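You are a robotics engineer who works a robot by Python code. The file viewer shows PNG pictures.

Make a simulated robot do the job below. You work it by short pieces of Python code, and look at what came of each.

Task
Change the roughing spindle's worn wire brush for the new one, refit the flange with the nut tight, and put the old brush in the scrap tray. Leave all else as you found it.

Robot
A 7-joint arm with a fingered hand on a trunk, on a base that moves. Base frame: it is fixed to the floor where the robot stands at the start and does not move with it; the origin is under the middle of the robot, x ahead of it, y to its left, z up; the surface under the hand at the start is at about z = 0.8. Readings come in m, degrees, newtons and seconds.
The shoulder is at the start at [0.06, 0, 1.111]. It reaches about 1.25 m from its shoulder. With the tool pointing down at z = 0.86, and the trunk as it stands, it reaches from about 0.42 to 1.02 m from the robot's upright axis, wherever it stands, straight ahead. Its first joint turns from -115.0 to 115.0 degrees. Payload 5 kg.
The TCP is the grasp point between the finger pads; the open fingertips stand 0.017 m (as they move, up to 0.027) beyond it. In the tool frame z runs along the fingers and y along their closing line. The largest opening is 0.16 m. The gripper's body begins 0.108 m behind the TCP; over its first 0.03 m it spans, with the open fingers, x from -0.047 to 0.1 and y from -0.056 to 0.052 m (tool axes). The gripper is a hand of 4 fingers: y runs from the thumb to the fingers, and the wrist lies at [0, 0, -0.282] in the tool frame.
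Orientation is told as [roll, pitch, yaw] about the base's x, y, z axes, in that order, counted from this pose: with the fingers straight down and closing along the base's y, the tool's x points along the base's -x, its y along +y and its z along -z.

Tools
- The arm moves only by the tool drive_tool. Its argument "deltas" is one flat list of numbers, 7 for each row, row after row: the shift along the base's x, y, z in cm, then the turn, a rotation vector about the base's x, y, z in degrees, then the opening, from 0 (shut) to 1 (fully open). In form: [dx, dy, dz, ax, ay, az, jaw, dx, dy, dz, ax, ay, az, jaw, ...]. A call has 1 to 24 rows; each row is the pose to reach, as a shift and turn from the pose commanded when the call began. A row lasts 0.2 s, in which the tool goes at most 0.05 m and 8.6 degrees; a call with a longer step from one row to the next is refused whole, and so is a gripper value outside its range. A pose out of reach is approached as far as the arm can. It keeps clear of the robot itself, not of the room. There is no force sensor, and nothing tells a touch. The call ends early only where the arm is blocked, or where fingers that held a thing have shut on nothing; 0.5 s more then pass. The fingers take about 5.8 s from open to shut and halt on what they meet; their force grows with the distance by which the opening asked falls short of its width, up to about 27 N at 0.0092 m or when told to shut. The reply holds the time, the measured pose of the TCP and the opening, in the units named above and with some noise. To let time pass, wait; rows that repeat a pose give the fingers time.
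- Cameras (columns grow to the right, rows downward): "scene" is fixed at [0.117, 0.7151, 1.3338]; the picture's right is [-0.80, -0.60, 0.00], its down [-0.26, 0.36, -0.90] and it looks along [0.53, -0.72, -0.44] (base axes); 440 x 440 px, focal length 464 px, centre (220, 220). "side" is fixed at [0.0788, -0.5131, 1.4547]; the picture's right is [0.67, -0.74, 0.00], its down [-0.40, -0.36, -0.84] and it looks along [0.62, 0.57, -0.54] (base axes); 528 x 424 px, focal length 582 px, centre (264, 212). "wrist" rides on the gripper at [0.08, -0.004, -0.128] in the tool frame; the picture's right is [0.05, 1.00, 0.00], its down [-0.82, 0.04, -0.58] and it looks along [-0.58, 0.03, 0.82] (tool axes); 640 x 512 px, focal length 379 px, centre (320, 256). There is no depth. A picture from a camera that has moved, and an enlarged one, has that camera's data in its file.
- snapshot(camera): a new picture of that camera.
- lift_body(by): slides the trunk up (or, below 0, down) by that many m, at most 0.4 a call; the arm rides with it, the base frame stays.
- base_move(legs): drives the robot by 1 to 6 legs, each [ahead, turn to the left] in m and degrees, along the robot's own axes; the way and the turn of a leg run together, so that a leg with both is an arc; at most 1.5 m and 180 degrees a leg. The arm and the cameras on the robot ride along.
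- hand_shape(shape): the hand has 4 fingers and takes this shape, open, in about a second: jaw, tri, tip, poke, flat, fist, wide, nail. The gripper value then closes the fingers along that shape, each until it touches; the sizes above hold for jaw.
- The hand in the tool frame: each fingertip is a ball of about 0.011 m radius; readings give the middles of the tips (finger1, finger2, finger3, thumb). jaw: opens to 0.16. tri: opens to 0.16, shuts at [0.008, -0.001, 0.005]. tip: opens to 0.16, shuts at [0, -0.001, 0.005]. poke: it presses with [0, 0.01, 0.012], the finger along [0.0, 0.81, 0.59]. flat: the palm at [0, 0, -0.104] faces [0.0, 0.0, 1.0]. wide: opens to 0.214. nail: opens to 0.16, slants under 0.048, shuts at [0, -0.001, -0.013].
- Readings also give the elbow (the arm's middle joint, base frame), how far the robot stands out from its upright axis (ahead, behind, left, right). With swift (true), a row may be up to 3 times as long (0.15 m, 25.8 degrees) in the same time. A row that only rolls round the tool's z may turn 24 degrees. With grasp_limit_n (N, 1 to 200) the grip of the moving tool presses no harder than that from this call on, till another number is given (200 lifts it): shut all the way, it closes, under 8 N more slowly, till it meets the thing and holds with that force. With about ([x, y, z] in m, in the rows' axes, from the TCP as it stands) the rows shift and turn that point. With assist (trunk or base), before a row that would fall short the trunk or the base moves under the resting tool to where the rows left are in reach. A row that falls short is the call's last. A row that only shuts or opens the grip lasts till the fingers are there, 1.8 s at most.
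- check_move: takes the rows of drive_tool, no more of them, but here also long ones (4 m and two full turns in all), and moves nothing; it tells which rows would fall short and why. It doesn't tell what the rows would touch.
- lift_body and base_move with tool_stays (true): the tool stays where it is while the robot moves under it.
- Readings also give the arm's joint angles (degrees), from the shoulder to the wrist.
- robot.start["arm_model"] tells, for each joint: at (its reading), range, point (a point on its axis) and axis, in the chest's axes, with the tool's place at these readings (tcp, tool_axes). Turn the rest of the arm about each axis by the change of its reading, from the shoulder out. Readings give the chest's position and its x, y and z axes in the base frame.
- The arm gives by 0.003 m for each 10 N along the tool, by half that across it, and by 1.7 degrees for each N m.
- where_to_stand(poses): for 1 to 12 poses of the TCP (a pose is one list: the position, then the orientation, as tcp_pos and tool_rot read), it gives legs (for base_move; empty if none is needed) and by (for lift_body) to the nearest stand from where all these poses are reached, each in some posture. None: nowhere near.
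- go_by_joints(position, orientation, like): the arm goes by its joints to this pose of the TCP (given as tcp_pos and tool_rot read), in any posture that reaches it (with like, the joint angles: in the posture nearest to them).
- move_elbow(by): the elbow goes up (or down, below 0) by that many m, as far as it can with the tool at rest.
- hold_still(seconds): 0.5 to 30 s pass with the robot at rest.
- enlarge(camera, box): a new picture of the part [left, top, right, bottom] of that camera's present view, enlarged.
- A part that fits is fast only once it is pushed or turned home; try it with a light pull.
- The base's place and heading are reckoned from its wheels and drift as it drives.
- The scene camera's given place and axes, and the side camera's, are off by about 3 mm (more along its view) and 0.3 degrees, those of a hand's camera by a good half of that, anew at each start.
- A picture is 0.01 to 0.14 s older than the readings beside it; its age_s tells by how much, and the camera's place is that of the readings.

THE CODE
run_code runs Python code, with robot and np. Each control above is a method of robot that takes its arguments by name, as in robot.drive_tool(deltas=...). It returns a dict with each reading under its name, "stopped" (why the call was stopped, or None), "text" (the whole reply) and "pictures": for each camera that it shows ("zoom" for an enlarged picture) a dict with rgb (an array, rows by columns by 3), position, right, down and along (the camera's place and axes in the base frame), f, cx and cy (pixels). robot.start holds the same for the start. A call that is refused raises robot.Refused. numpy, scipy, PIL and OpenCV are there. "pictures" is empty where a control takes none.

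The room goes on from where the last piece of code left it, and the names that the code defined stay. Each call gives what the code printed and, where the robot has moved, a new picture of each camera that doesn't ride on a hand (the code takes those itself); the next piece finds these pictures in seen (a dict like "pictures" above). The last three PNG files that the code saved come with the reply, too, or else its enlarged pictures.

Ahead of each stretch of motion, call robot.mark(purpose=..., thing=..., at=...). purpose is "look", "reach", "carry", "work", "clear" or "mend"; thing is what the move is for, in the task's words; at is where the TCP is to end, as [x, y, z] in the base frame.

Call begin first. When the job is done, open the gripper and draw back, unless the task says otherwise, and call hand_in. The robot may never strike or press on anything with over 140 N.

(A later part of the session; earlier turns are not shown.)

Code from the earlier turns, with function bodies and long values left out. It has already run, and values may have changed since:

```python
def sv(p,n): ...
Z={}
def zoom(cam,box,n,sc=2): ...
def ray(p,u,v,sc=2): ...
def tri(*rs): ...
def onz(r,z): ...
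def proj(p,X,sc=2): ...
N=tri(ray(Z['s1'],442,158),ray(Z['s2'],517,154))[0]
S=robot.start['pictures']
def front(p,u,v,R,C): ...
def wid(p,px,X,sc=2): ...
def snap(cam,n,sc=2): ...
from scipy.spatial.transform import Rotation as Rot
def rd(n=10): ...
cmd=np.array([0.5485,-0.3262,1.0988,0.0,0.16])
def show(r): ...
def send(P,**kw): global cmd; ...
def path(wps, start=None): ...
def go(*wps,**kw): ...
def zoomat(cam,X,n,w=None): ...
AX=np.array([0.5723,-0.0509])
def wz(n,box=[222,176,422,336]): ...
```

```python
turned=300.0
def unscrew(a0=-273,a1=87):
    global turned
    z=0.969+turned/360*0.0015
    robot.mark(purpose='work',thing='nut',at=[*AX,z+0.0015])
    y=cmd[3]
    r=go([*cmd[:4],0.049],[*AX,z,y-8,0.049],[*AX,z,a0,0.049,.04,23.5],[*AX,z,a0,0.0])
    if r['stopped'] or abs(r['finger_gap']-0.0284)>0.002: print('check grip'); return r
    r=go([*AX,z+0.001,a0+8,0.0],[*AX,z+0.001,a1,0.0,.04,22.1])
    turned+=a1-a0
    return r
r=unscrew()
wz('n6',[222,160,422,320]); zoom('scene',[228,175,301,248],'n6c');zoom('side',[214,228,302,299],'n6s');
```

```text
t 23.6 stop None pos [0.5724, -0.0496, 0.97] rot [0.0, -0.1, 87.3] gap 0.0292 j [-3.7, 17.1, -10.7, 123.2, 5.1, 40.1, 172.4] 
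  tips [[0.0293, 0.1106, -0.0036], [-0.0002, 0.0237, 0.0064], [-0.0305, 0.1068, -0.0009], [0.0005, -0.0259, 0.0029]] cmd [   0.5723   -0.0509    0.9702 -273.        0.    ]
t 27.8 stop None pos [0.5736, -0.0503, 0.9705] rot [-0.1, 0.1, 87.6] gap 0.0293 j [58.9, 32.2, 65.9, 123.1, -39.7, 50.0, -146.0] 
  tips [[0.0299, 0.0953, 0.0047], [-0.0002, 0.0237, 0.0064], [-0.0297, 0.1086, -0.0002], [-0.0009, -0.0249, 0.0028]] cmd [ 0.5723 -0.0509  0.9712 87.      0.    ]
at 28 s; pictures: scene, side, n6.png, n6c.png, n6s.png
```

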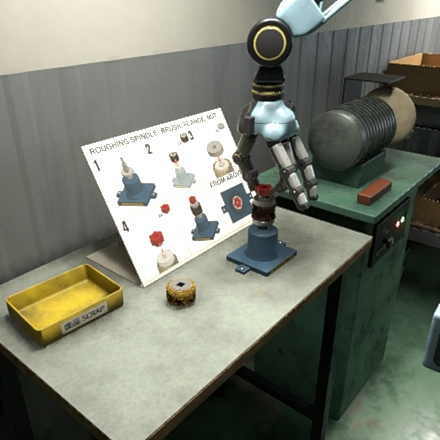

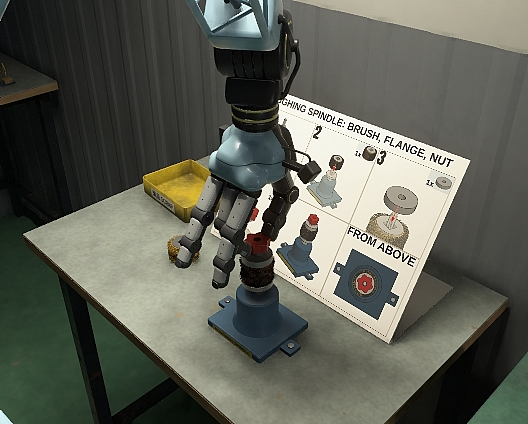

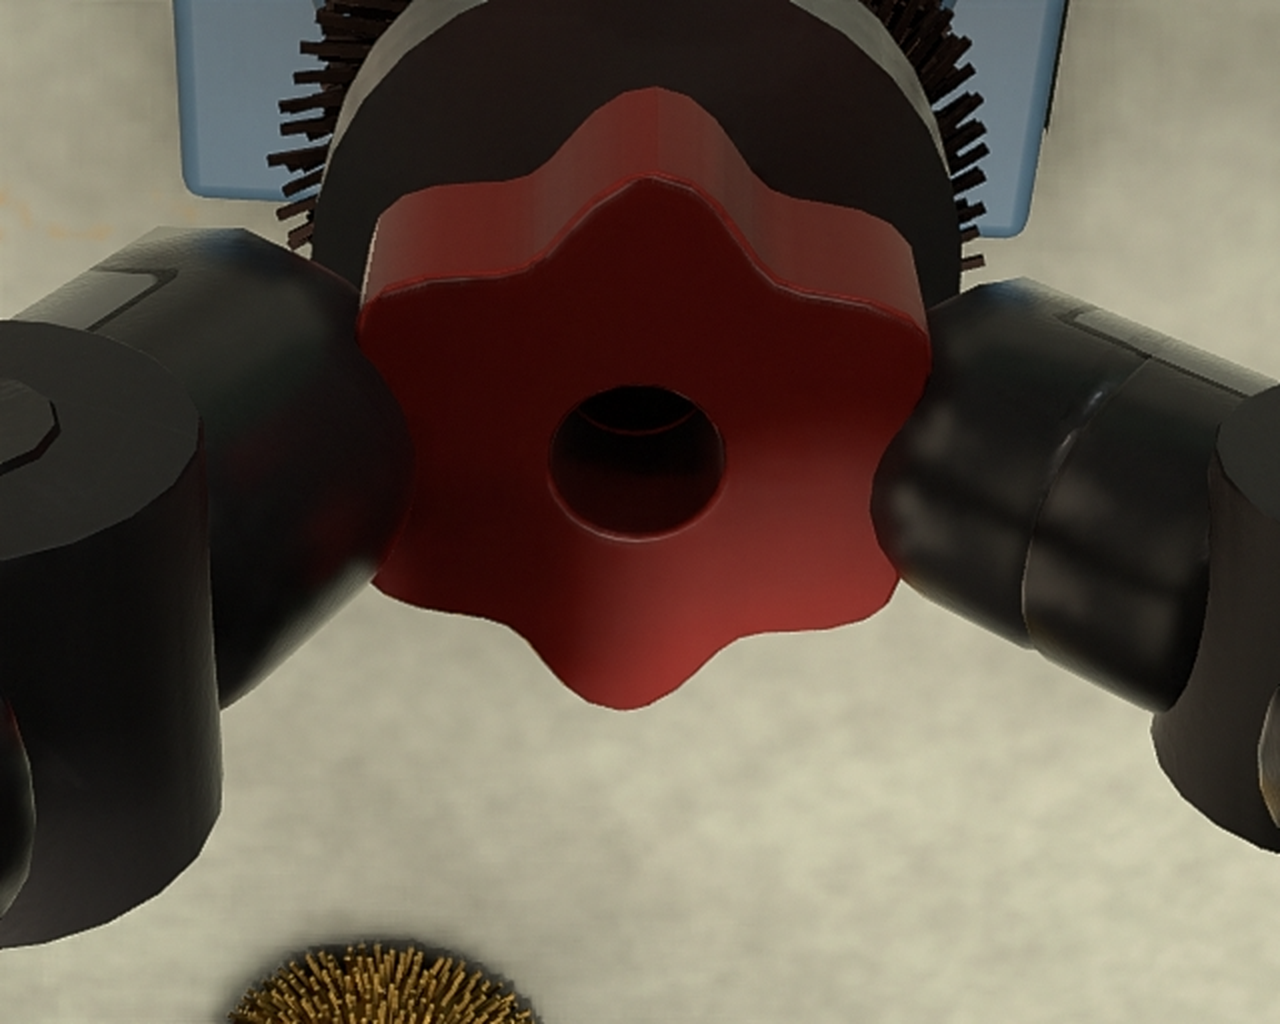

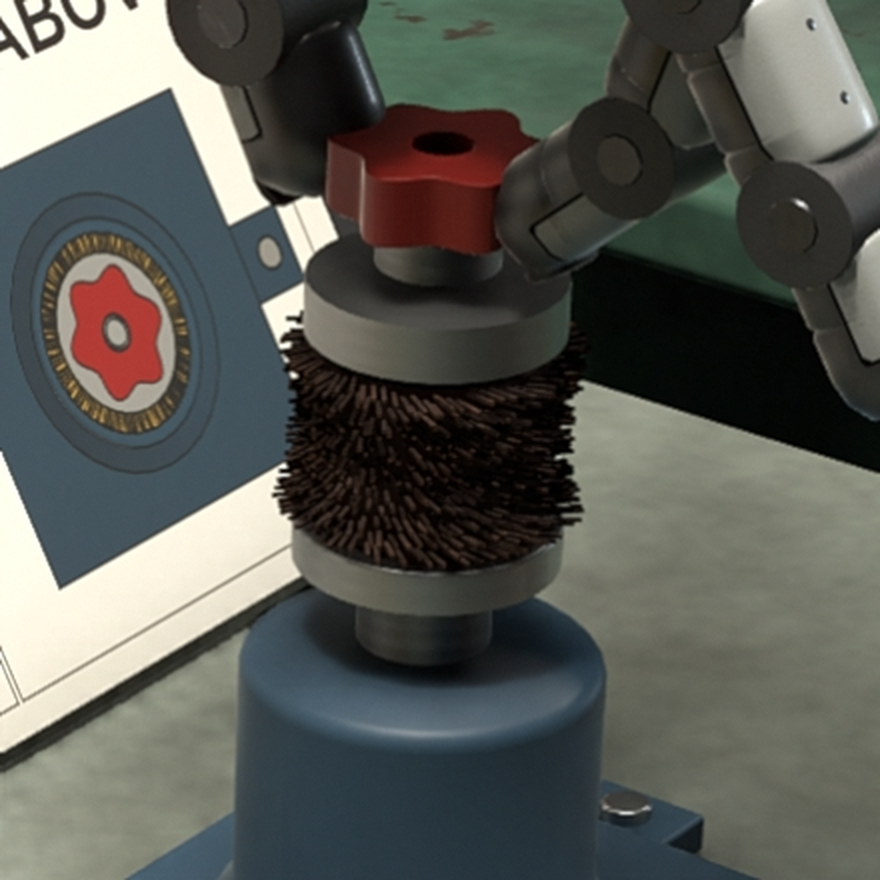

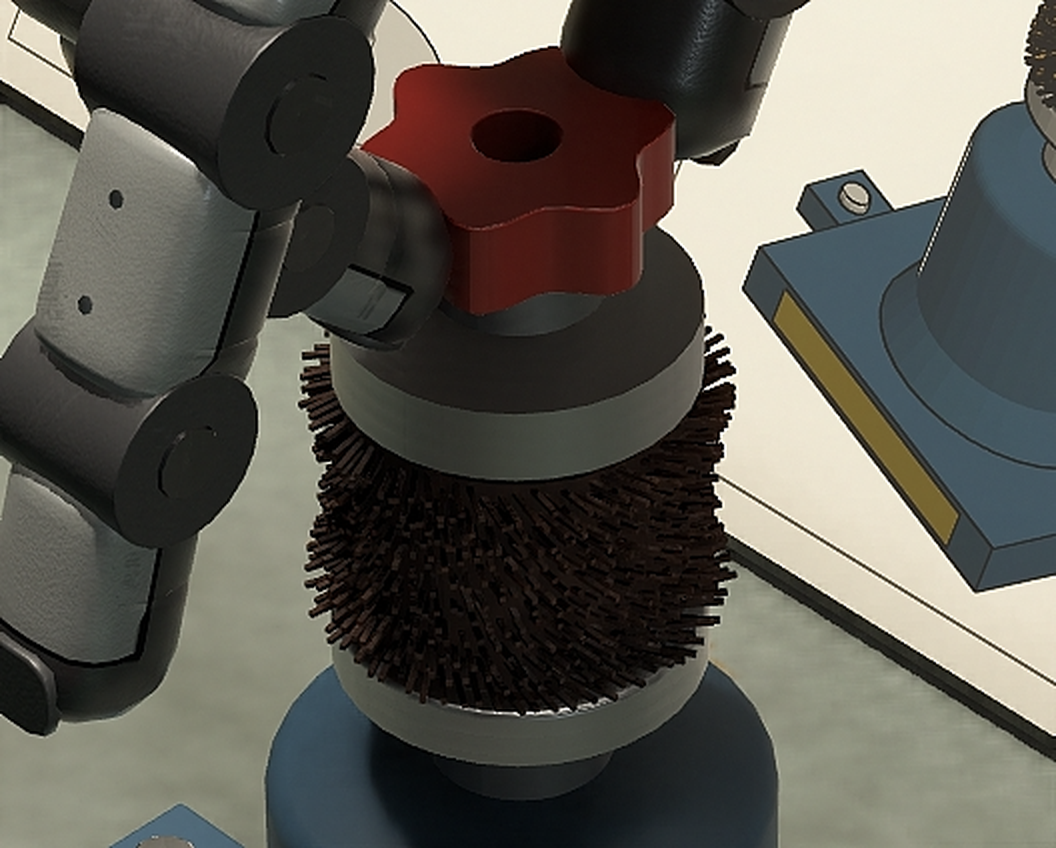

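```python
def unscrew(a0=-273,a1=87,lift=0.0028):
    global turned
    z=0.9685+turned/360*0.0015
    robot.mark(purpose='work',thing='nut',at=[*AX,z+lift])
    y=cmd[3]
    r=go([*cmd[:4],0.049],[*AX,z,y-8,0.049],[*AX,z,a0,0.049,.04,23.5],[*AX,z,a0,0.0])
    if r['stopped'] or abs(r['finger_gap']-0.0284)>0.002: print('check grip'); return r
    r=go([*AX,z+lift,a0+8,0.0],[*AX,z+lift,a1,0.0,.04,23])
    turned+=a1-a0
    return r
AX=np.array([0.5726,-0.0506])
r=unscrew(-273,102)
wz('n7',[222,160,422,320]); zoom('scene',[228,175,301,248],'n7c');zoom('side',[214,228,302,299],'n7s');
```

```text
t 35.0 stop None pos [0.5733, -0.0499, 0.9724] rot [0.1, 0.0, 87.0] gap 0.0284 j [-5.1, 16.9, -12.1, 123.1, 5.4, 40.6, 172.4] 
  tips [[0.0297, 0.1109, -0.0036], [0.0003, 0.0233, 0.0058], [-0.0304, 0.1099, -0.0033], [-0.0001, -0.0265, 0.0033]] cmd [   0.5726   -0.0506    0.9713 -273.        0.    ]
t 39.4 stop None pos [0.5725, -0.0495, 0.9738] rot [0.2, -0.2, 102.3] gap 0.028 j [60.4, 33.3, 68.1, 123.0, -40.6, 51.2, -160.1] 
  tips [[0.0296, 0.095, 0.0043], [0.0003, 0.0233, 0.0058], [-0.0303, 0.1007, 0.003], [-0.0001, -0.0265, 0.0033]] cmd [  0.5726  -0.0506   0.9741 102.       0.    ]
at 39 s; pictures: scene, side, n7.png, n7c.png, n7s.png
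```

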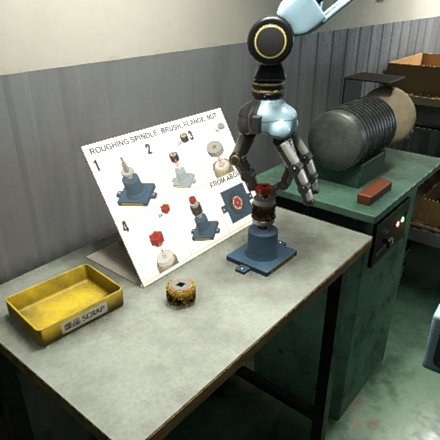

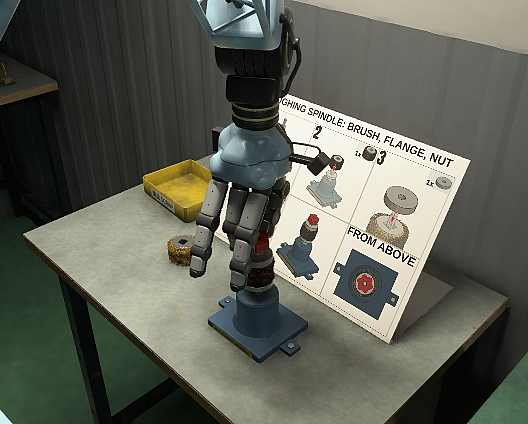

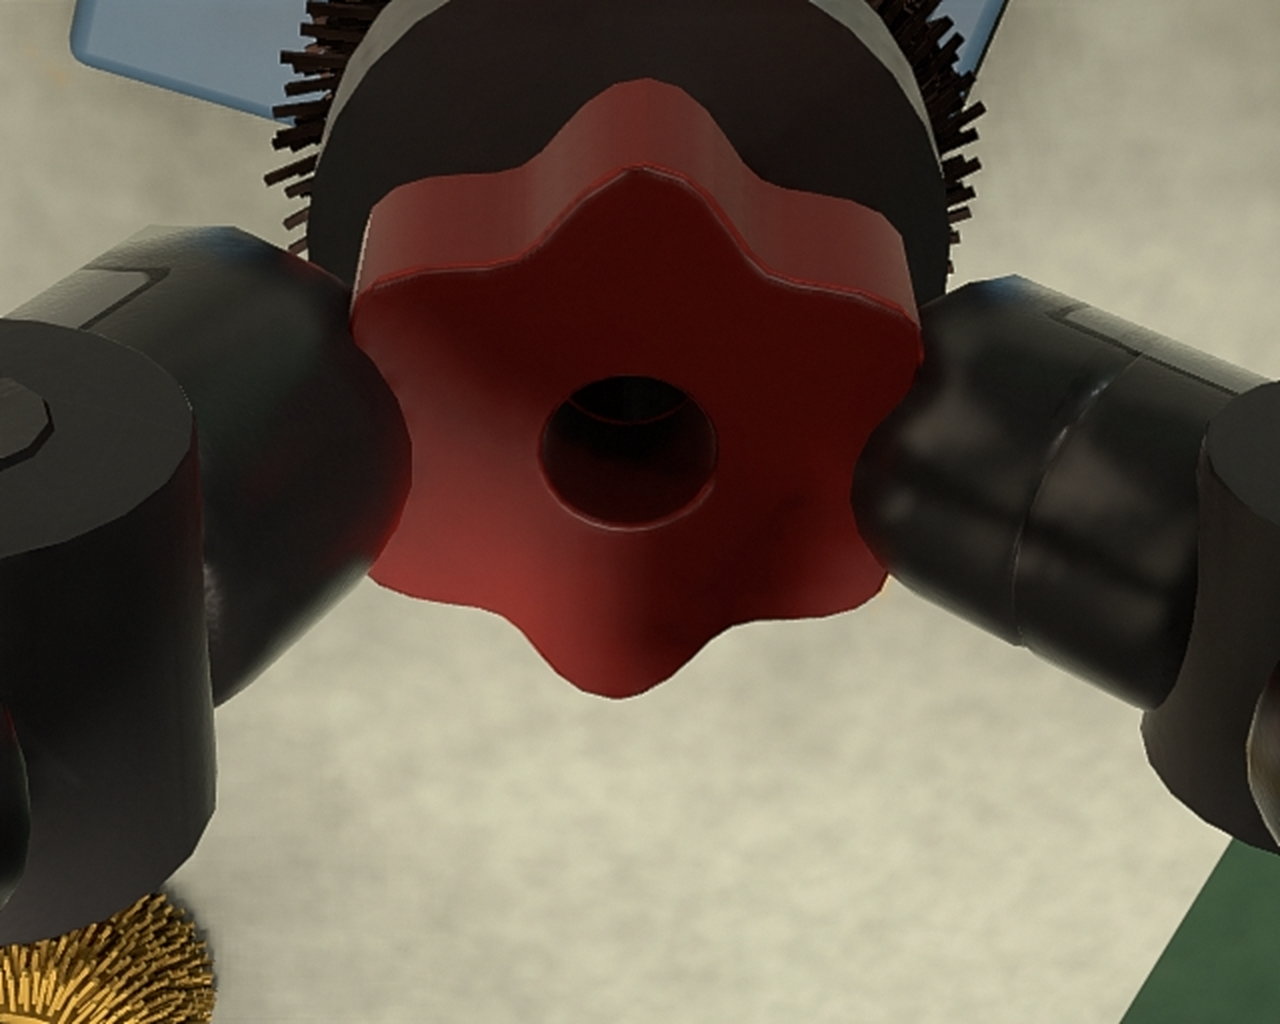

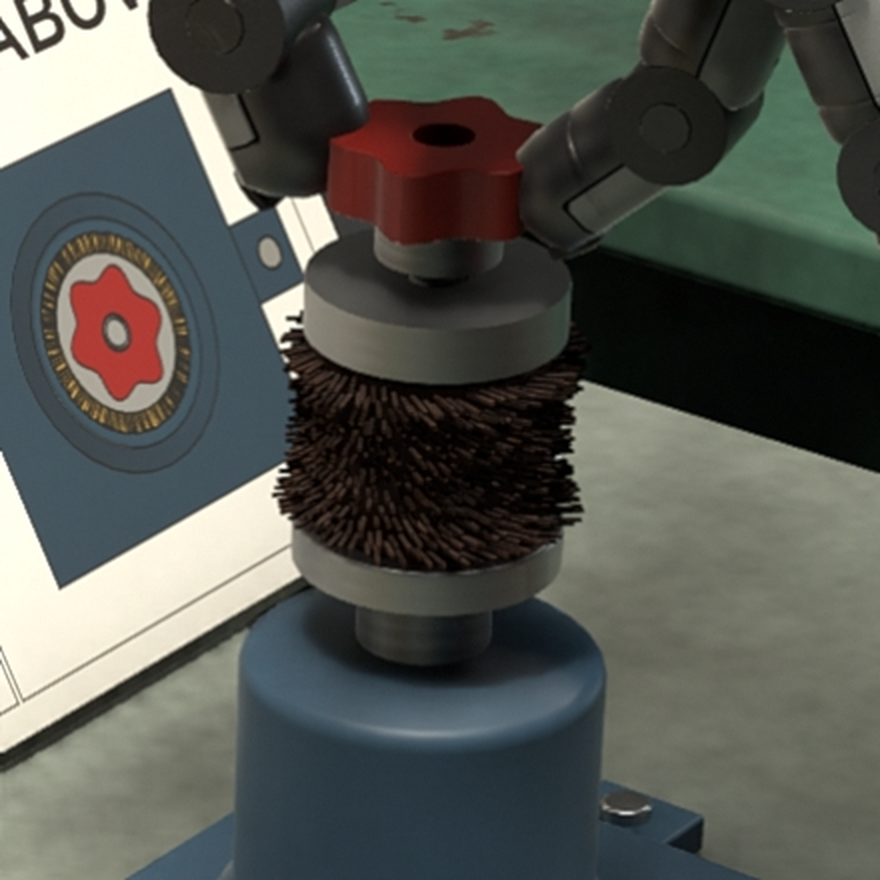

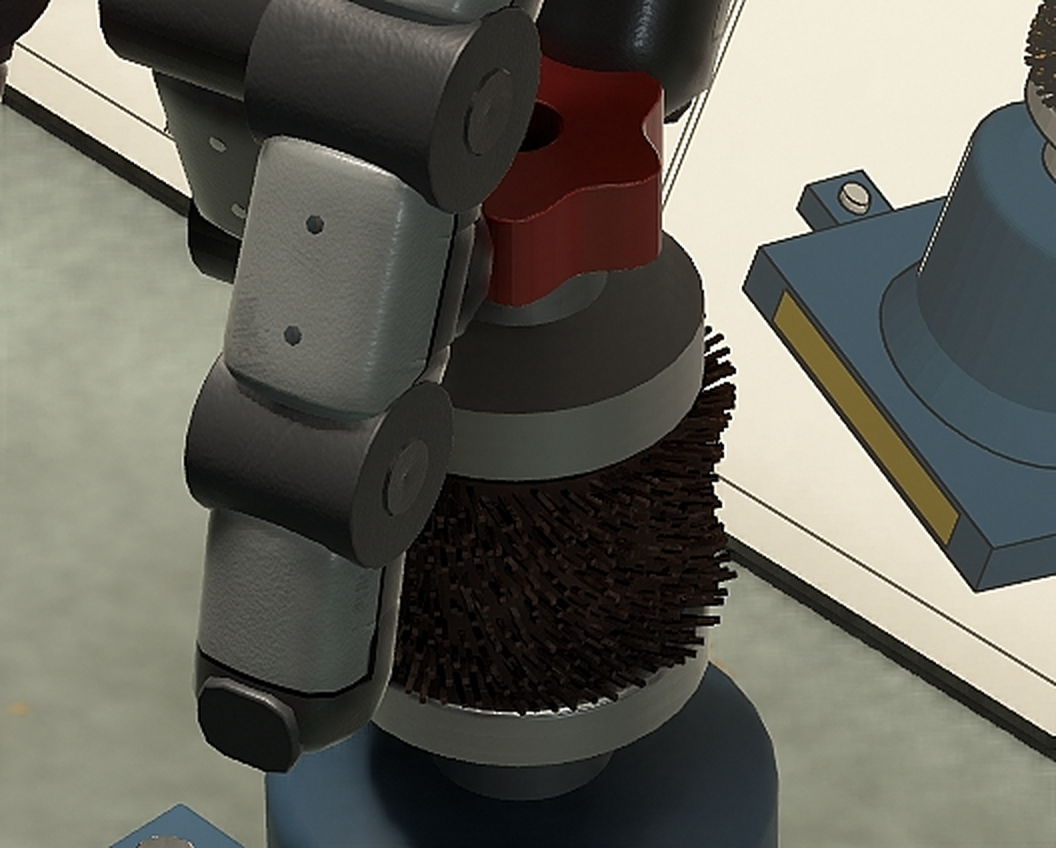

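```python
r=unscrew(-258,87,0.004)
print(turned,turned/360*1.5)
wz('n8',[222,160,422,320]); zoom('scene',[228,175,301,248],'n8c');zoom('side',[214,228,302,299],'n8s');
```

```text
t 46.6 stop None pos [0.5726, -0.0505, 0.9732] rot [0.0, -0.2, 101.9] gap 0.0287 j [-4.1, 16.8, -11.2, 123.0, 5.2, 40.7, 157.6] 
  tips [[0.0303, 0.1121, -0.0059], [0.0003, 0.024, 0.0061], [-0.0301, 0.1134, -0.0057], [-0.0003, -0.0247, 0.0029]] cmd [   0.5726   -0.0506    0.9728 -258.        0.    ]
t 50.7 stop None pos [0.5731, -0.0512, 0.9752] rot [0.2, 0.2, 87.2] gap 0.0275 j [57.0, 29.6, 62.8, 122.9, -36.0, 48.8, -149.1] 
  tips [[0.0293, 0.0986, 0.0028], [0.0003, 0.024, 0.0061], [-0.0301, 0.0989, 0.0039], [0.0003, -0.0265, 0.0036]] cmd [ 0.5726 -0.0506  0.9768 87.      0.    ]
1380.0 5.75
at 51 s; pictures: scene, side, n8.png, n8c.png, n8s.png
```

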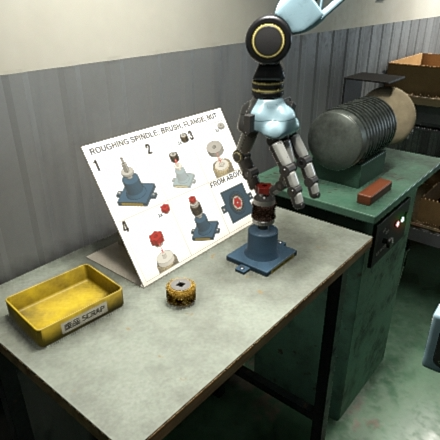

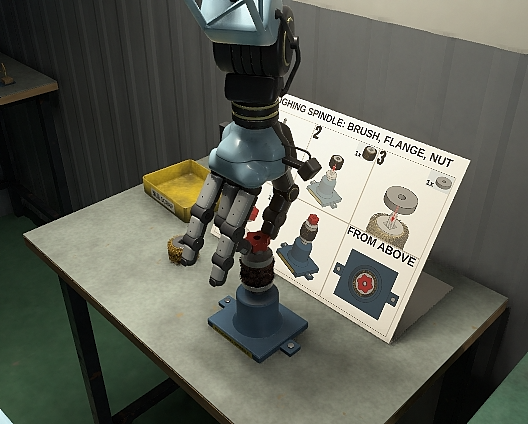

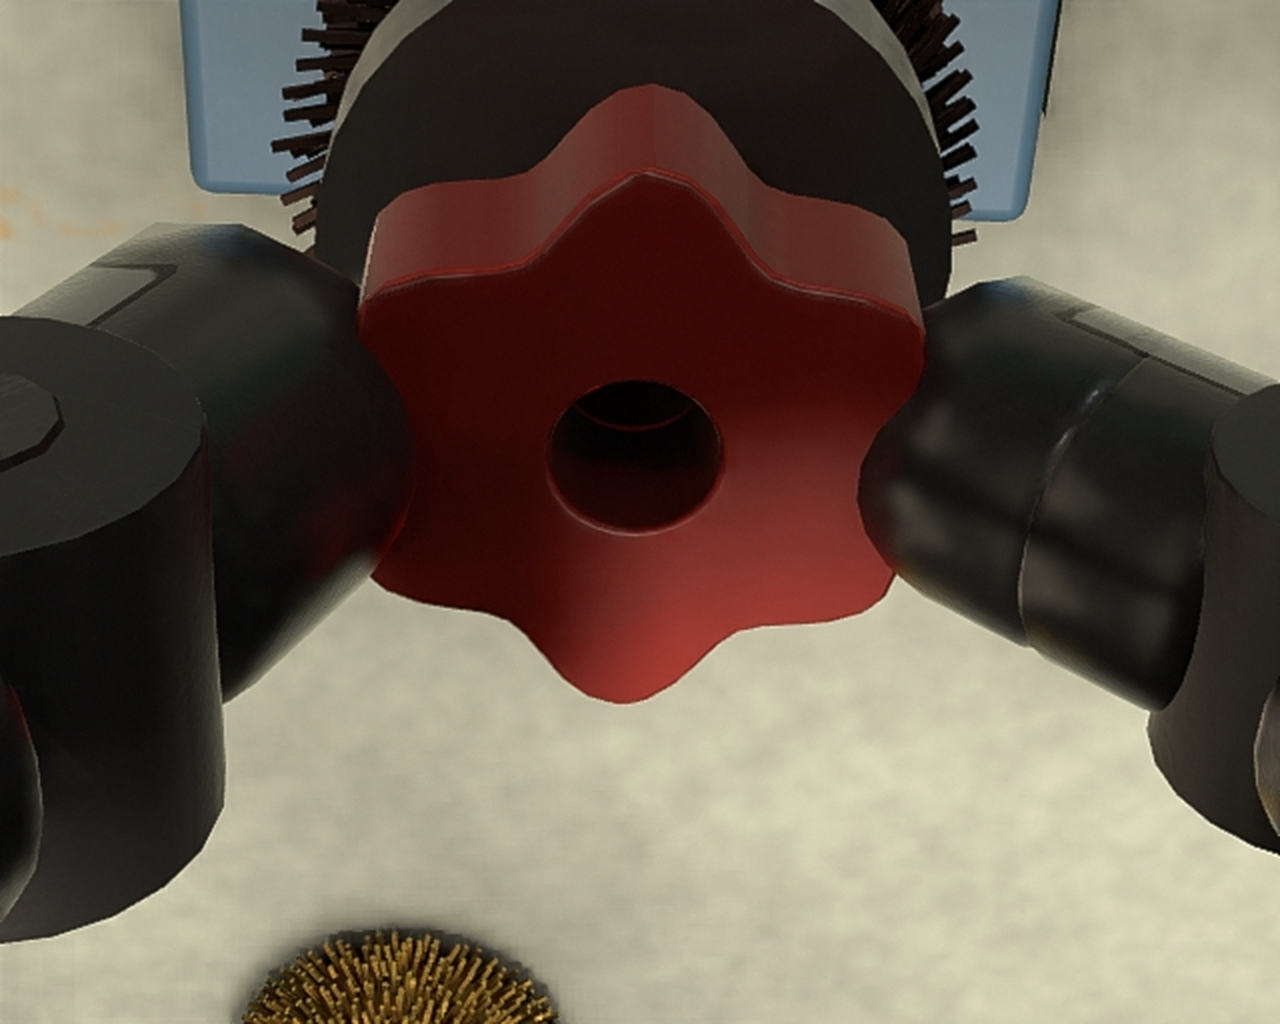

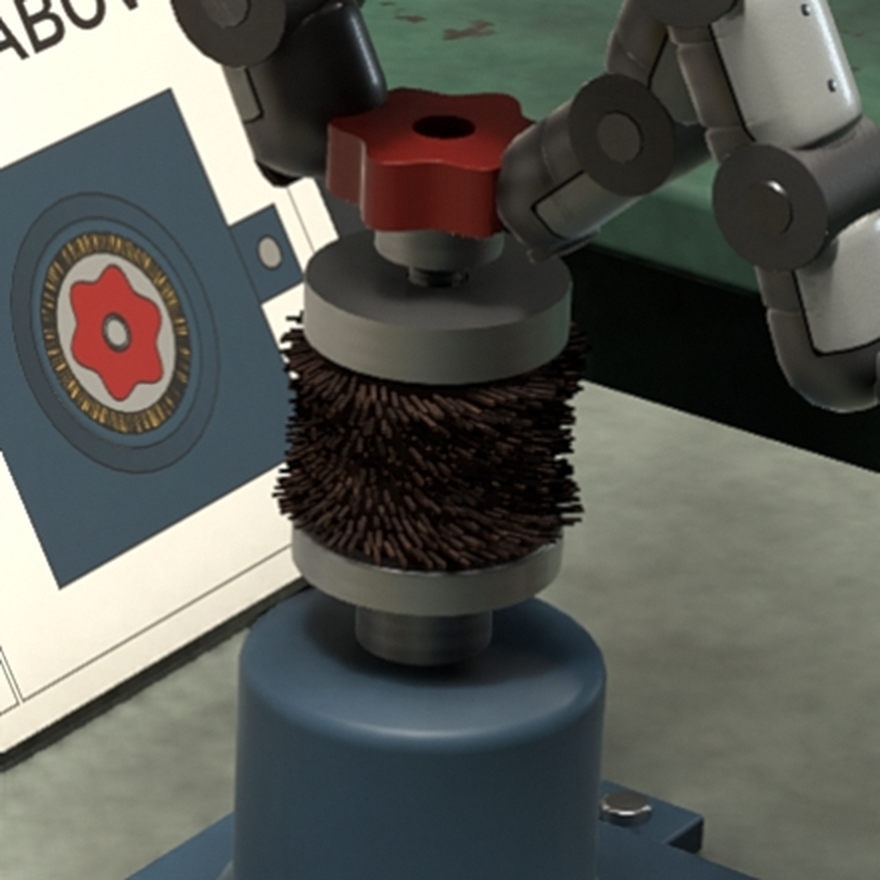

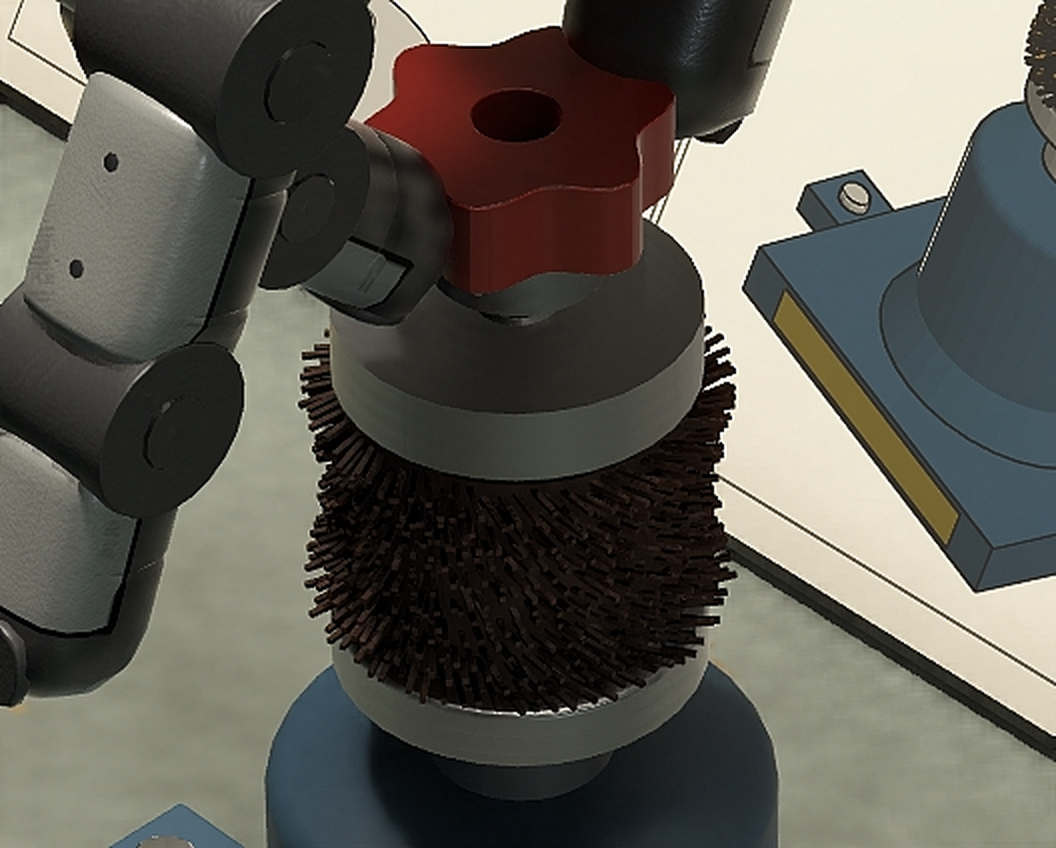

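```python
r=unscrew(-273,-93,0.004)
print(turned,turned/360*1.5)
wz('n9',[222,160,422,320]); zoom('scene',[228,175,301,248],'n9c');zoom('side',[214,228,302,299],'n9s');
```

```text
t 57.8 stop None pos [0.5733, -0.0507, 0.9747] rot [-0.1, 0.1, 87.0] gap 0.0282 j [-6.9, 16.8, -14.3, 123.0, 6.3, 40.7, 171.5] 
  tips [[0.0299, 0.1123, -0.0052], [0.0003, 0.024, 0.0061], [-0.0305, 0.1104, -0.0048], [0.0005, -0.0245, 0.0027]] cmd [   0.5726   -0.0506    0.9743 -273.        0.    ]
t 60.5 stop None pos [0.5722, -0.0509, 0.9778] rot [0.4, -0.1, -93.1] gap 0.0278 j [23.7, 16.9, 20.7, 123.1, -9.1, 41.0, 6.1] 
  tips [[0.0295, 0.0947, 0.0035], [0.0003, 0.024, 0.0061], [-0.0306, 0.0944, 0.0039], [0.0005, -0.0245, 0.0027]] cmd [  0.5726  -0.0506   0.9783 -93.       0.    ]
1560.0 6.5
at 60 s; pictures: scene, side, n9.png, n9c.png, n9s.png
```

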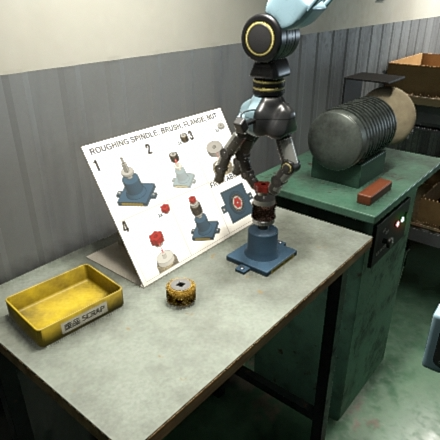

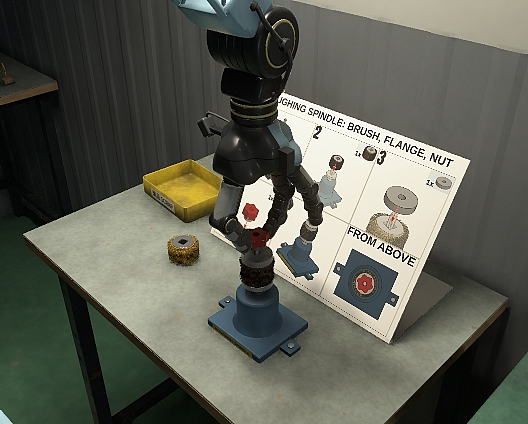

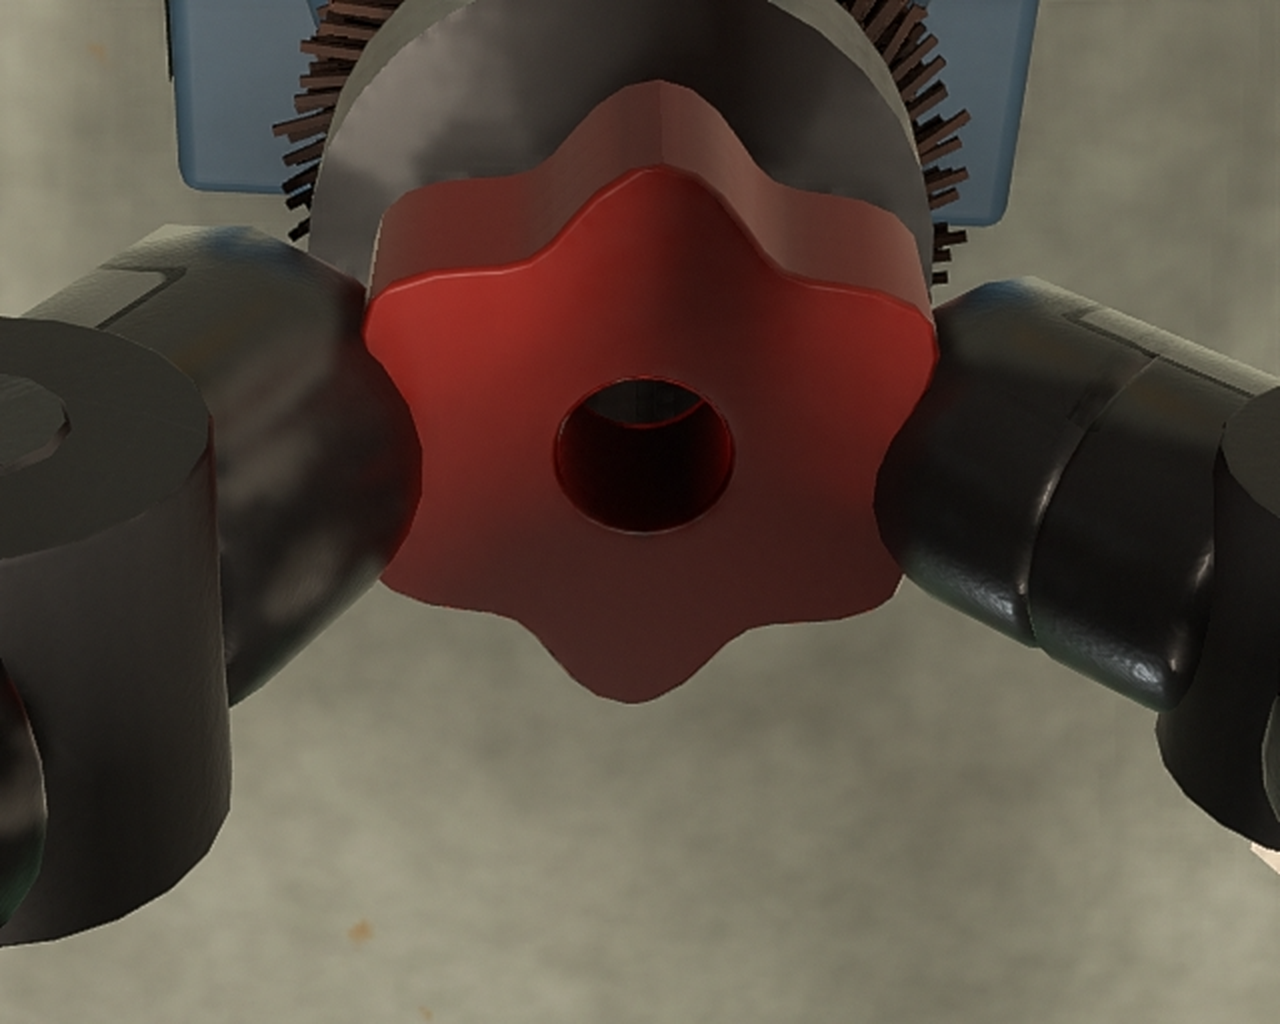

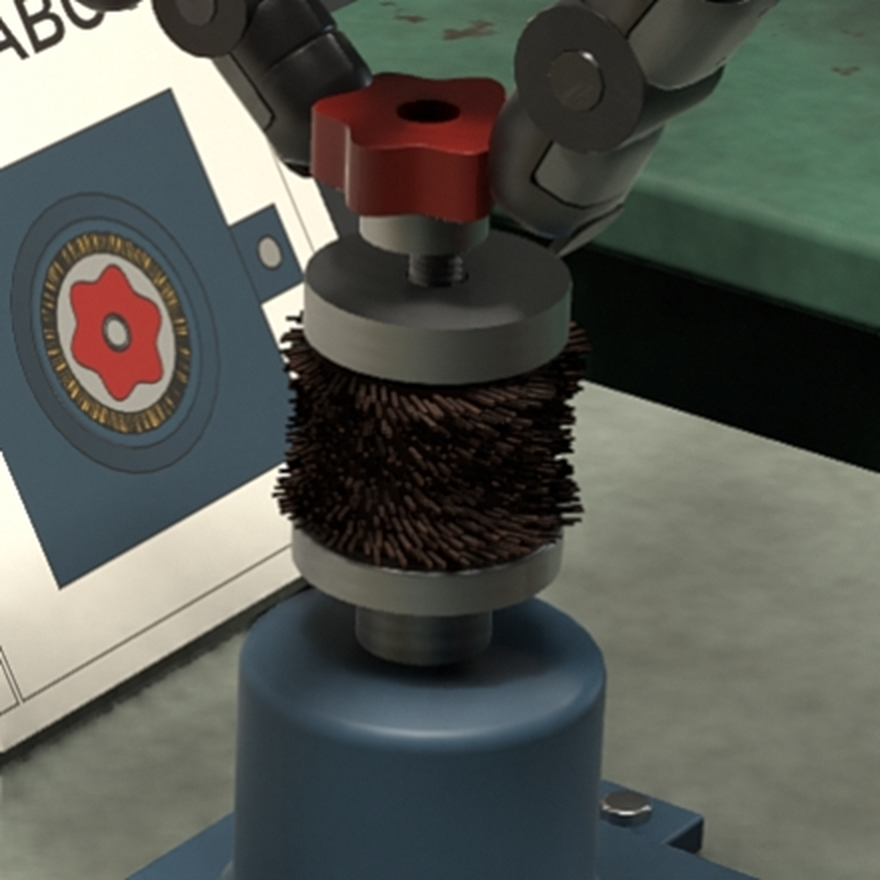

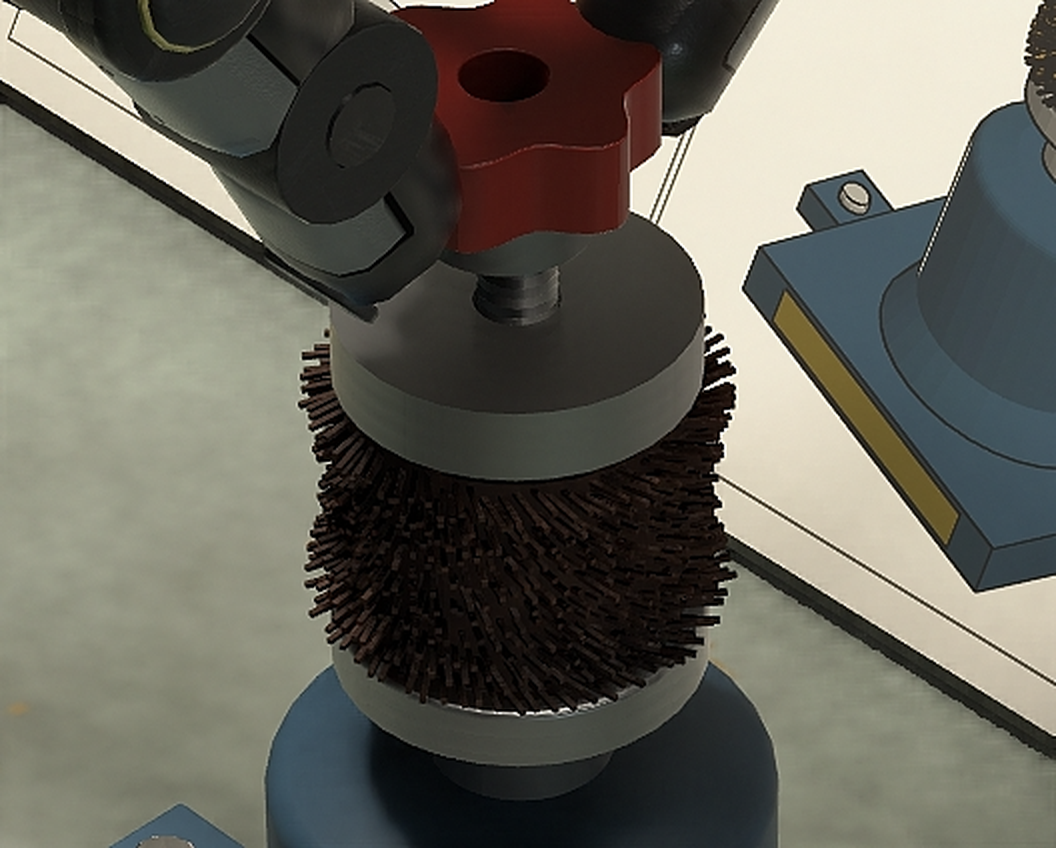

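```python
print('nut now-N',tri(ray(Z['n9c'],428,110),ray(Z['n9s'],504,75))[0]-N)
print('stain',tri(ray(Z['w1'],559,378),ray(Z['w2'],978,230),ray(Z['w0'],970,58)))
print('stain2',tri(ray(Z['w1'],662,482),ray(Z['w2'],1173,28),ray(Z['w0'],789,130),ray(Z['n9'],361,931)))
print('bolt',tri(ray(Z['w0'],1018,231),ray(Z['n1'],906,931),ray(Z['w2'],813,119)))
for c in [(22,235),(508,297),(215,153),(205,423)]: print(onz(ray(S['side'],*c,1),0.802))
for c in [(373,236),(148,439)]: print(onz(ray(S['scene'],*c,1),0.802))
print(onz(ray(Z['w1'],509,574),0.802))
print('brush',onz(ray(Z['w2'],153,403),0.838))
def toolray(p,u,v,r):
    o,d=ray(p,u,v); R=toolR(r); return R.T@(o-np.array(r['tcp_pos'])),R.T@d
def toolR(r): return Rot.from_euler('xyz',r['tool_rot'],degrees=True).as_matrix()@np.diag([-1,1,-1])
print(toolray(Z['n9'],645,455,r))
```

```text
nut now-N [0.0012 0.0031 0.0094]
stain (array([ 0.4921, -0.1682,  0.8025]), [0.0014, 0.0007, 0.0008])
stain2 (array([ 0.5279, -0.2502,  0.8038]), [0.0016, 0.0004, 0.0011, 0.0011])
bolt (array([ 0.5683, -0.1227,  0.8123]), [0.001, 0.0013, 0.0004])
[0.449  0.4662 0.802 ]
[ 0.9116 -0.3108  0.802 ]
[0.9469 0.4439 0.802 ]
[ 0.3944 -0.1187  0.802 ]
[ 0.4092 -0.3003  0.802 ]
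[0.4452 0.4322 0.802 ]
[ 0.4126 -0.2913  0.802 ]
brush [0.6135 0.1718 0.838 ]
(array([ 0.0806, -0.0047, -0.13  ]), array([-0.5224,  0.0338,  0.852 ]))
at 60 s; pictures: none, as the robot has not moved
```

```python
A=np.array([0.505,-0.205])
robot.mark(purpose='carry',thing='nut',at=[*A,0.8228])
r=go([*AX,0.998,-93,0,.01],[0.562,-0.075,1.005,-93,0,.03],[0.53,-0.155,0.99,-93,0,.035],[0.51,-0.197,0.94,-93,0,.04],[*A,0.85,-93,0,.035],[*A,0.830,-93,0,.01],[*A,0.8228,-93,0,.003])
wz('n10',[222,160,422,320]); zoomat('scene',[*A,0.815],'n10c');zoomat('side',[*A,0.815],'n10s');
```

```text
t 63.9 stop None pos [0.5059, -0.2062, 0.8236] rot [-0.1, -0.1, -93.2] gap 0.0278 j [32.7, 30.5, 9.2, 129.2, -13.2, 21.1, -9.3] 
  tips [[0.0295, 0.0947, 0.0035], [0.0003, 0.024, 0.0061], [-0.0306, 0.0944, 0.0039], [0.0005, -0.0245, 0.0027]] cmd [  0.505   -0.205    0.8228 -93.       0.    ]
at 64 s; pictures: scene, side, n10.png, n10c.png, n10s.png
```

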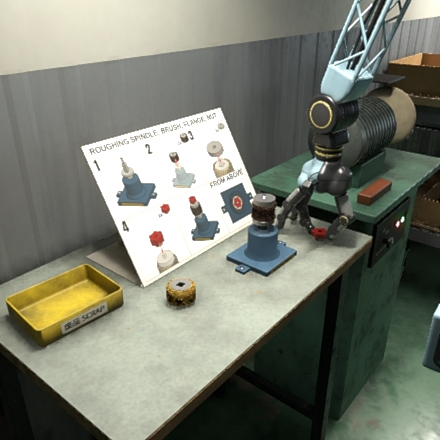

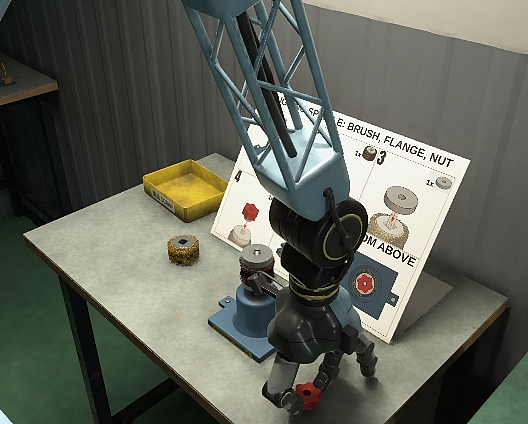

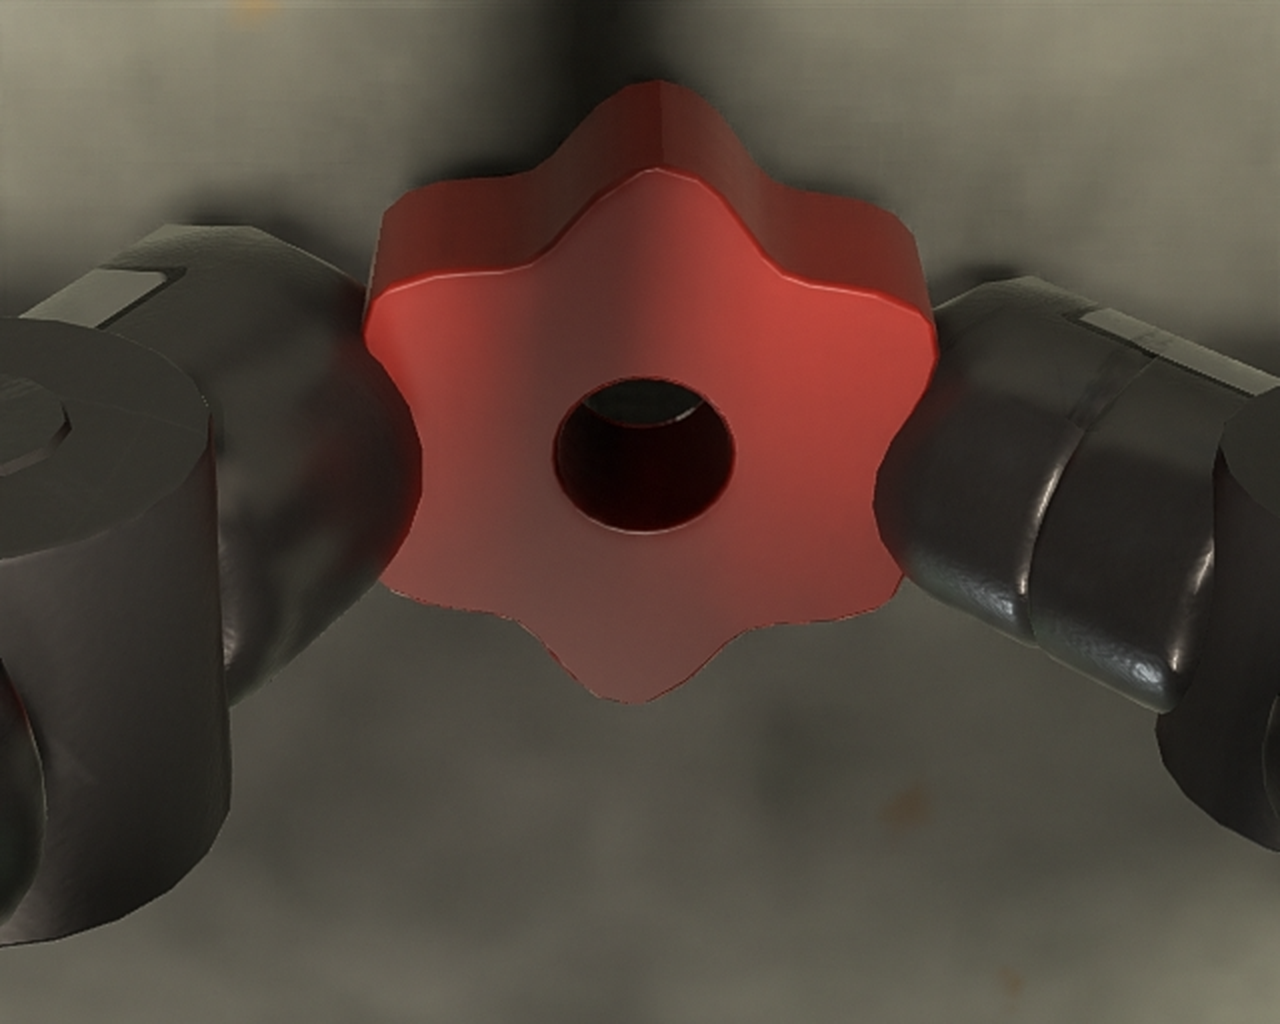

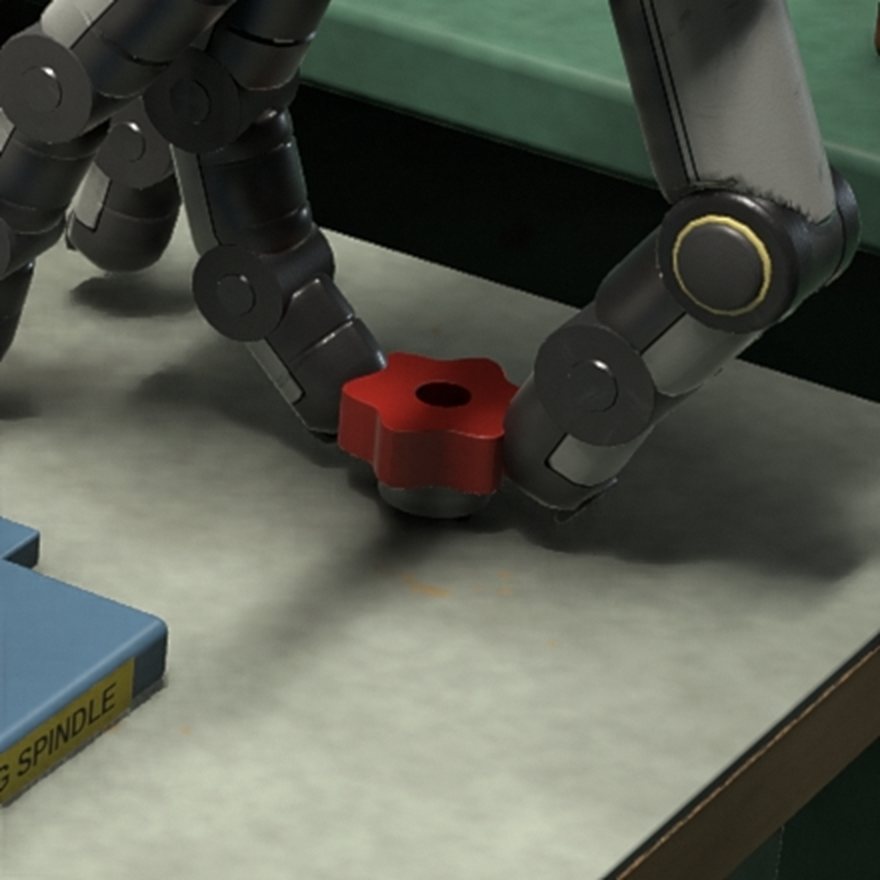

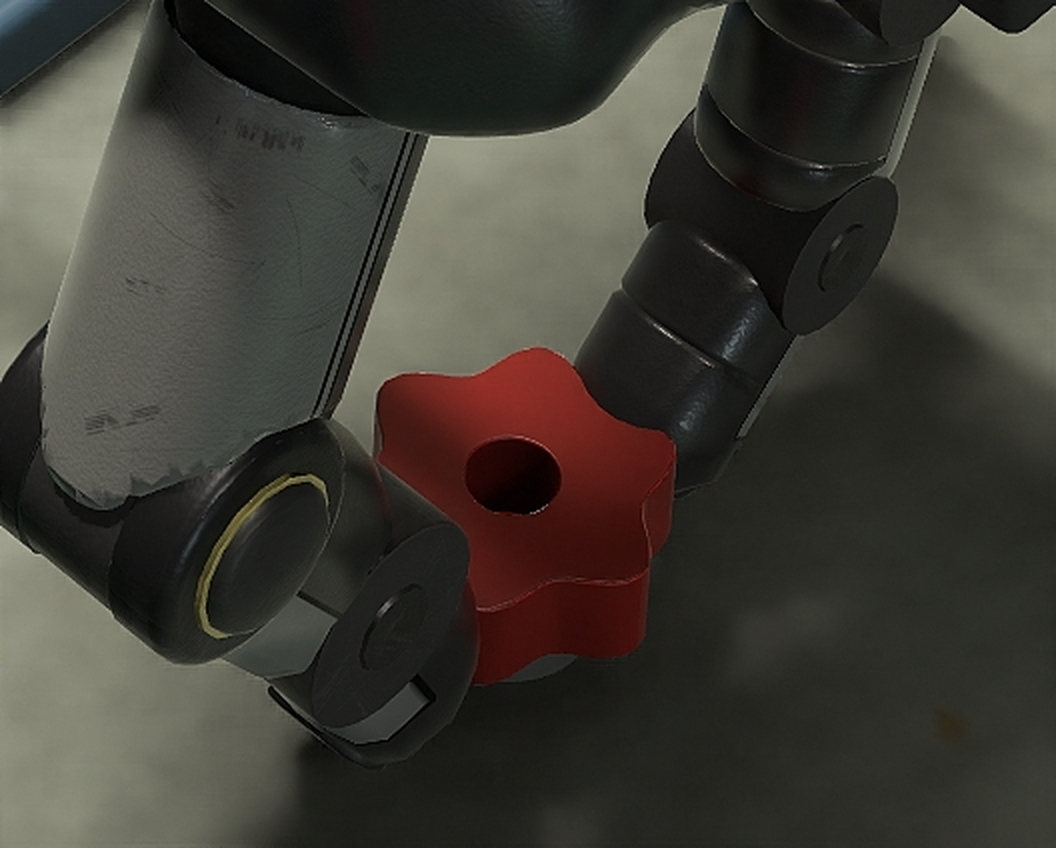

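```python
print('nut top',tri(ray(Z['n10c'],443,395),ray(Z['n10s'],513,475)))
print('stain2 fixed',tri(ray(Z['n10s'],950,724),ray(Z['n10c'],434,329)))
print('stain2 wrist',tri(ray(Z['n10'],905,805),ray(Z['n9'],361,931),ray(Z['w1'],662,482)),tri(ray(Z['n10'],905,805),ray(Z['w0'],789,130),ray(Z['w1'],662,482)))
zoom('side',[250,353,338,424],'tmp'); zoom('scene',[228,175,301,248],'f0c');zoom('side',[214,228,302,299],'f0s');
print(tri(ray(Z['n10c'],428,590),ray(Z['n10'],250,3)))
```

```text
nut top (array([ 0.5047, -0.201 ,  0.8286]), [0.0019, 0.0019])
stain2 fixed (array([ 0.5256, -0.2501,  0.8136]), [0.0021, 0.0021])
stain2 wrist (array([ 0.5277, -0.2523,  0.8011]), [0.0008, 0.0015, 0.0015]) (array([ 0.5277, -0.2504,  0.8023]), [0.0009, 0.0009, 0.0016])
(array([ 0.486 , -0.1796,  0.801 ]), [0.0068, 0.0068])
at 64 s; pictures: tmp.png, f0c.png, f0s.png
```

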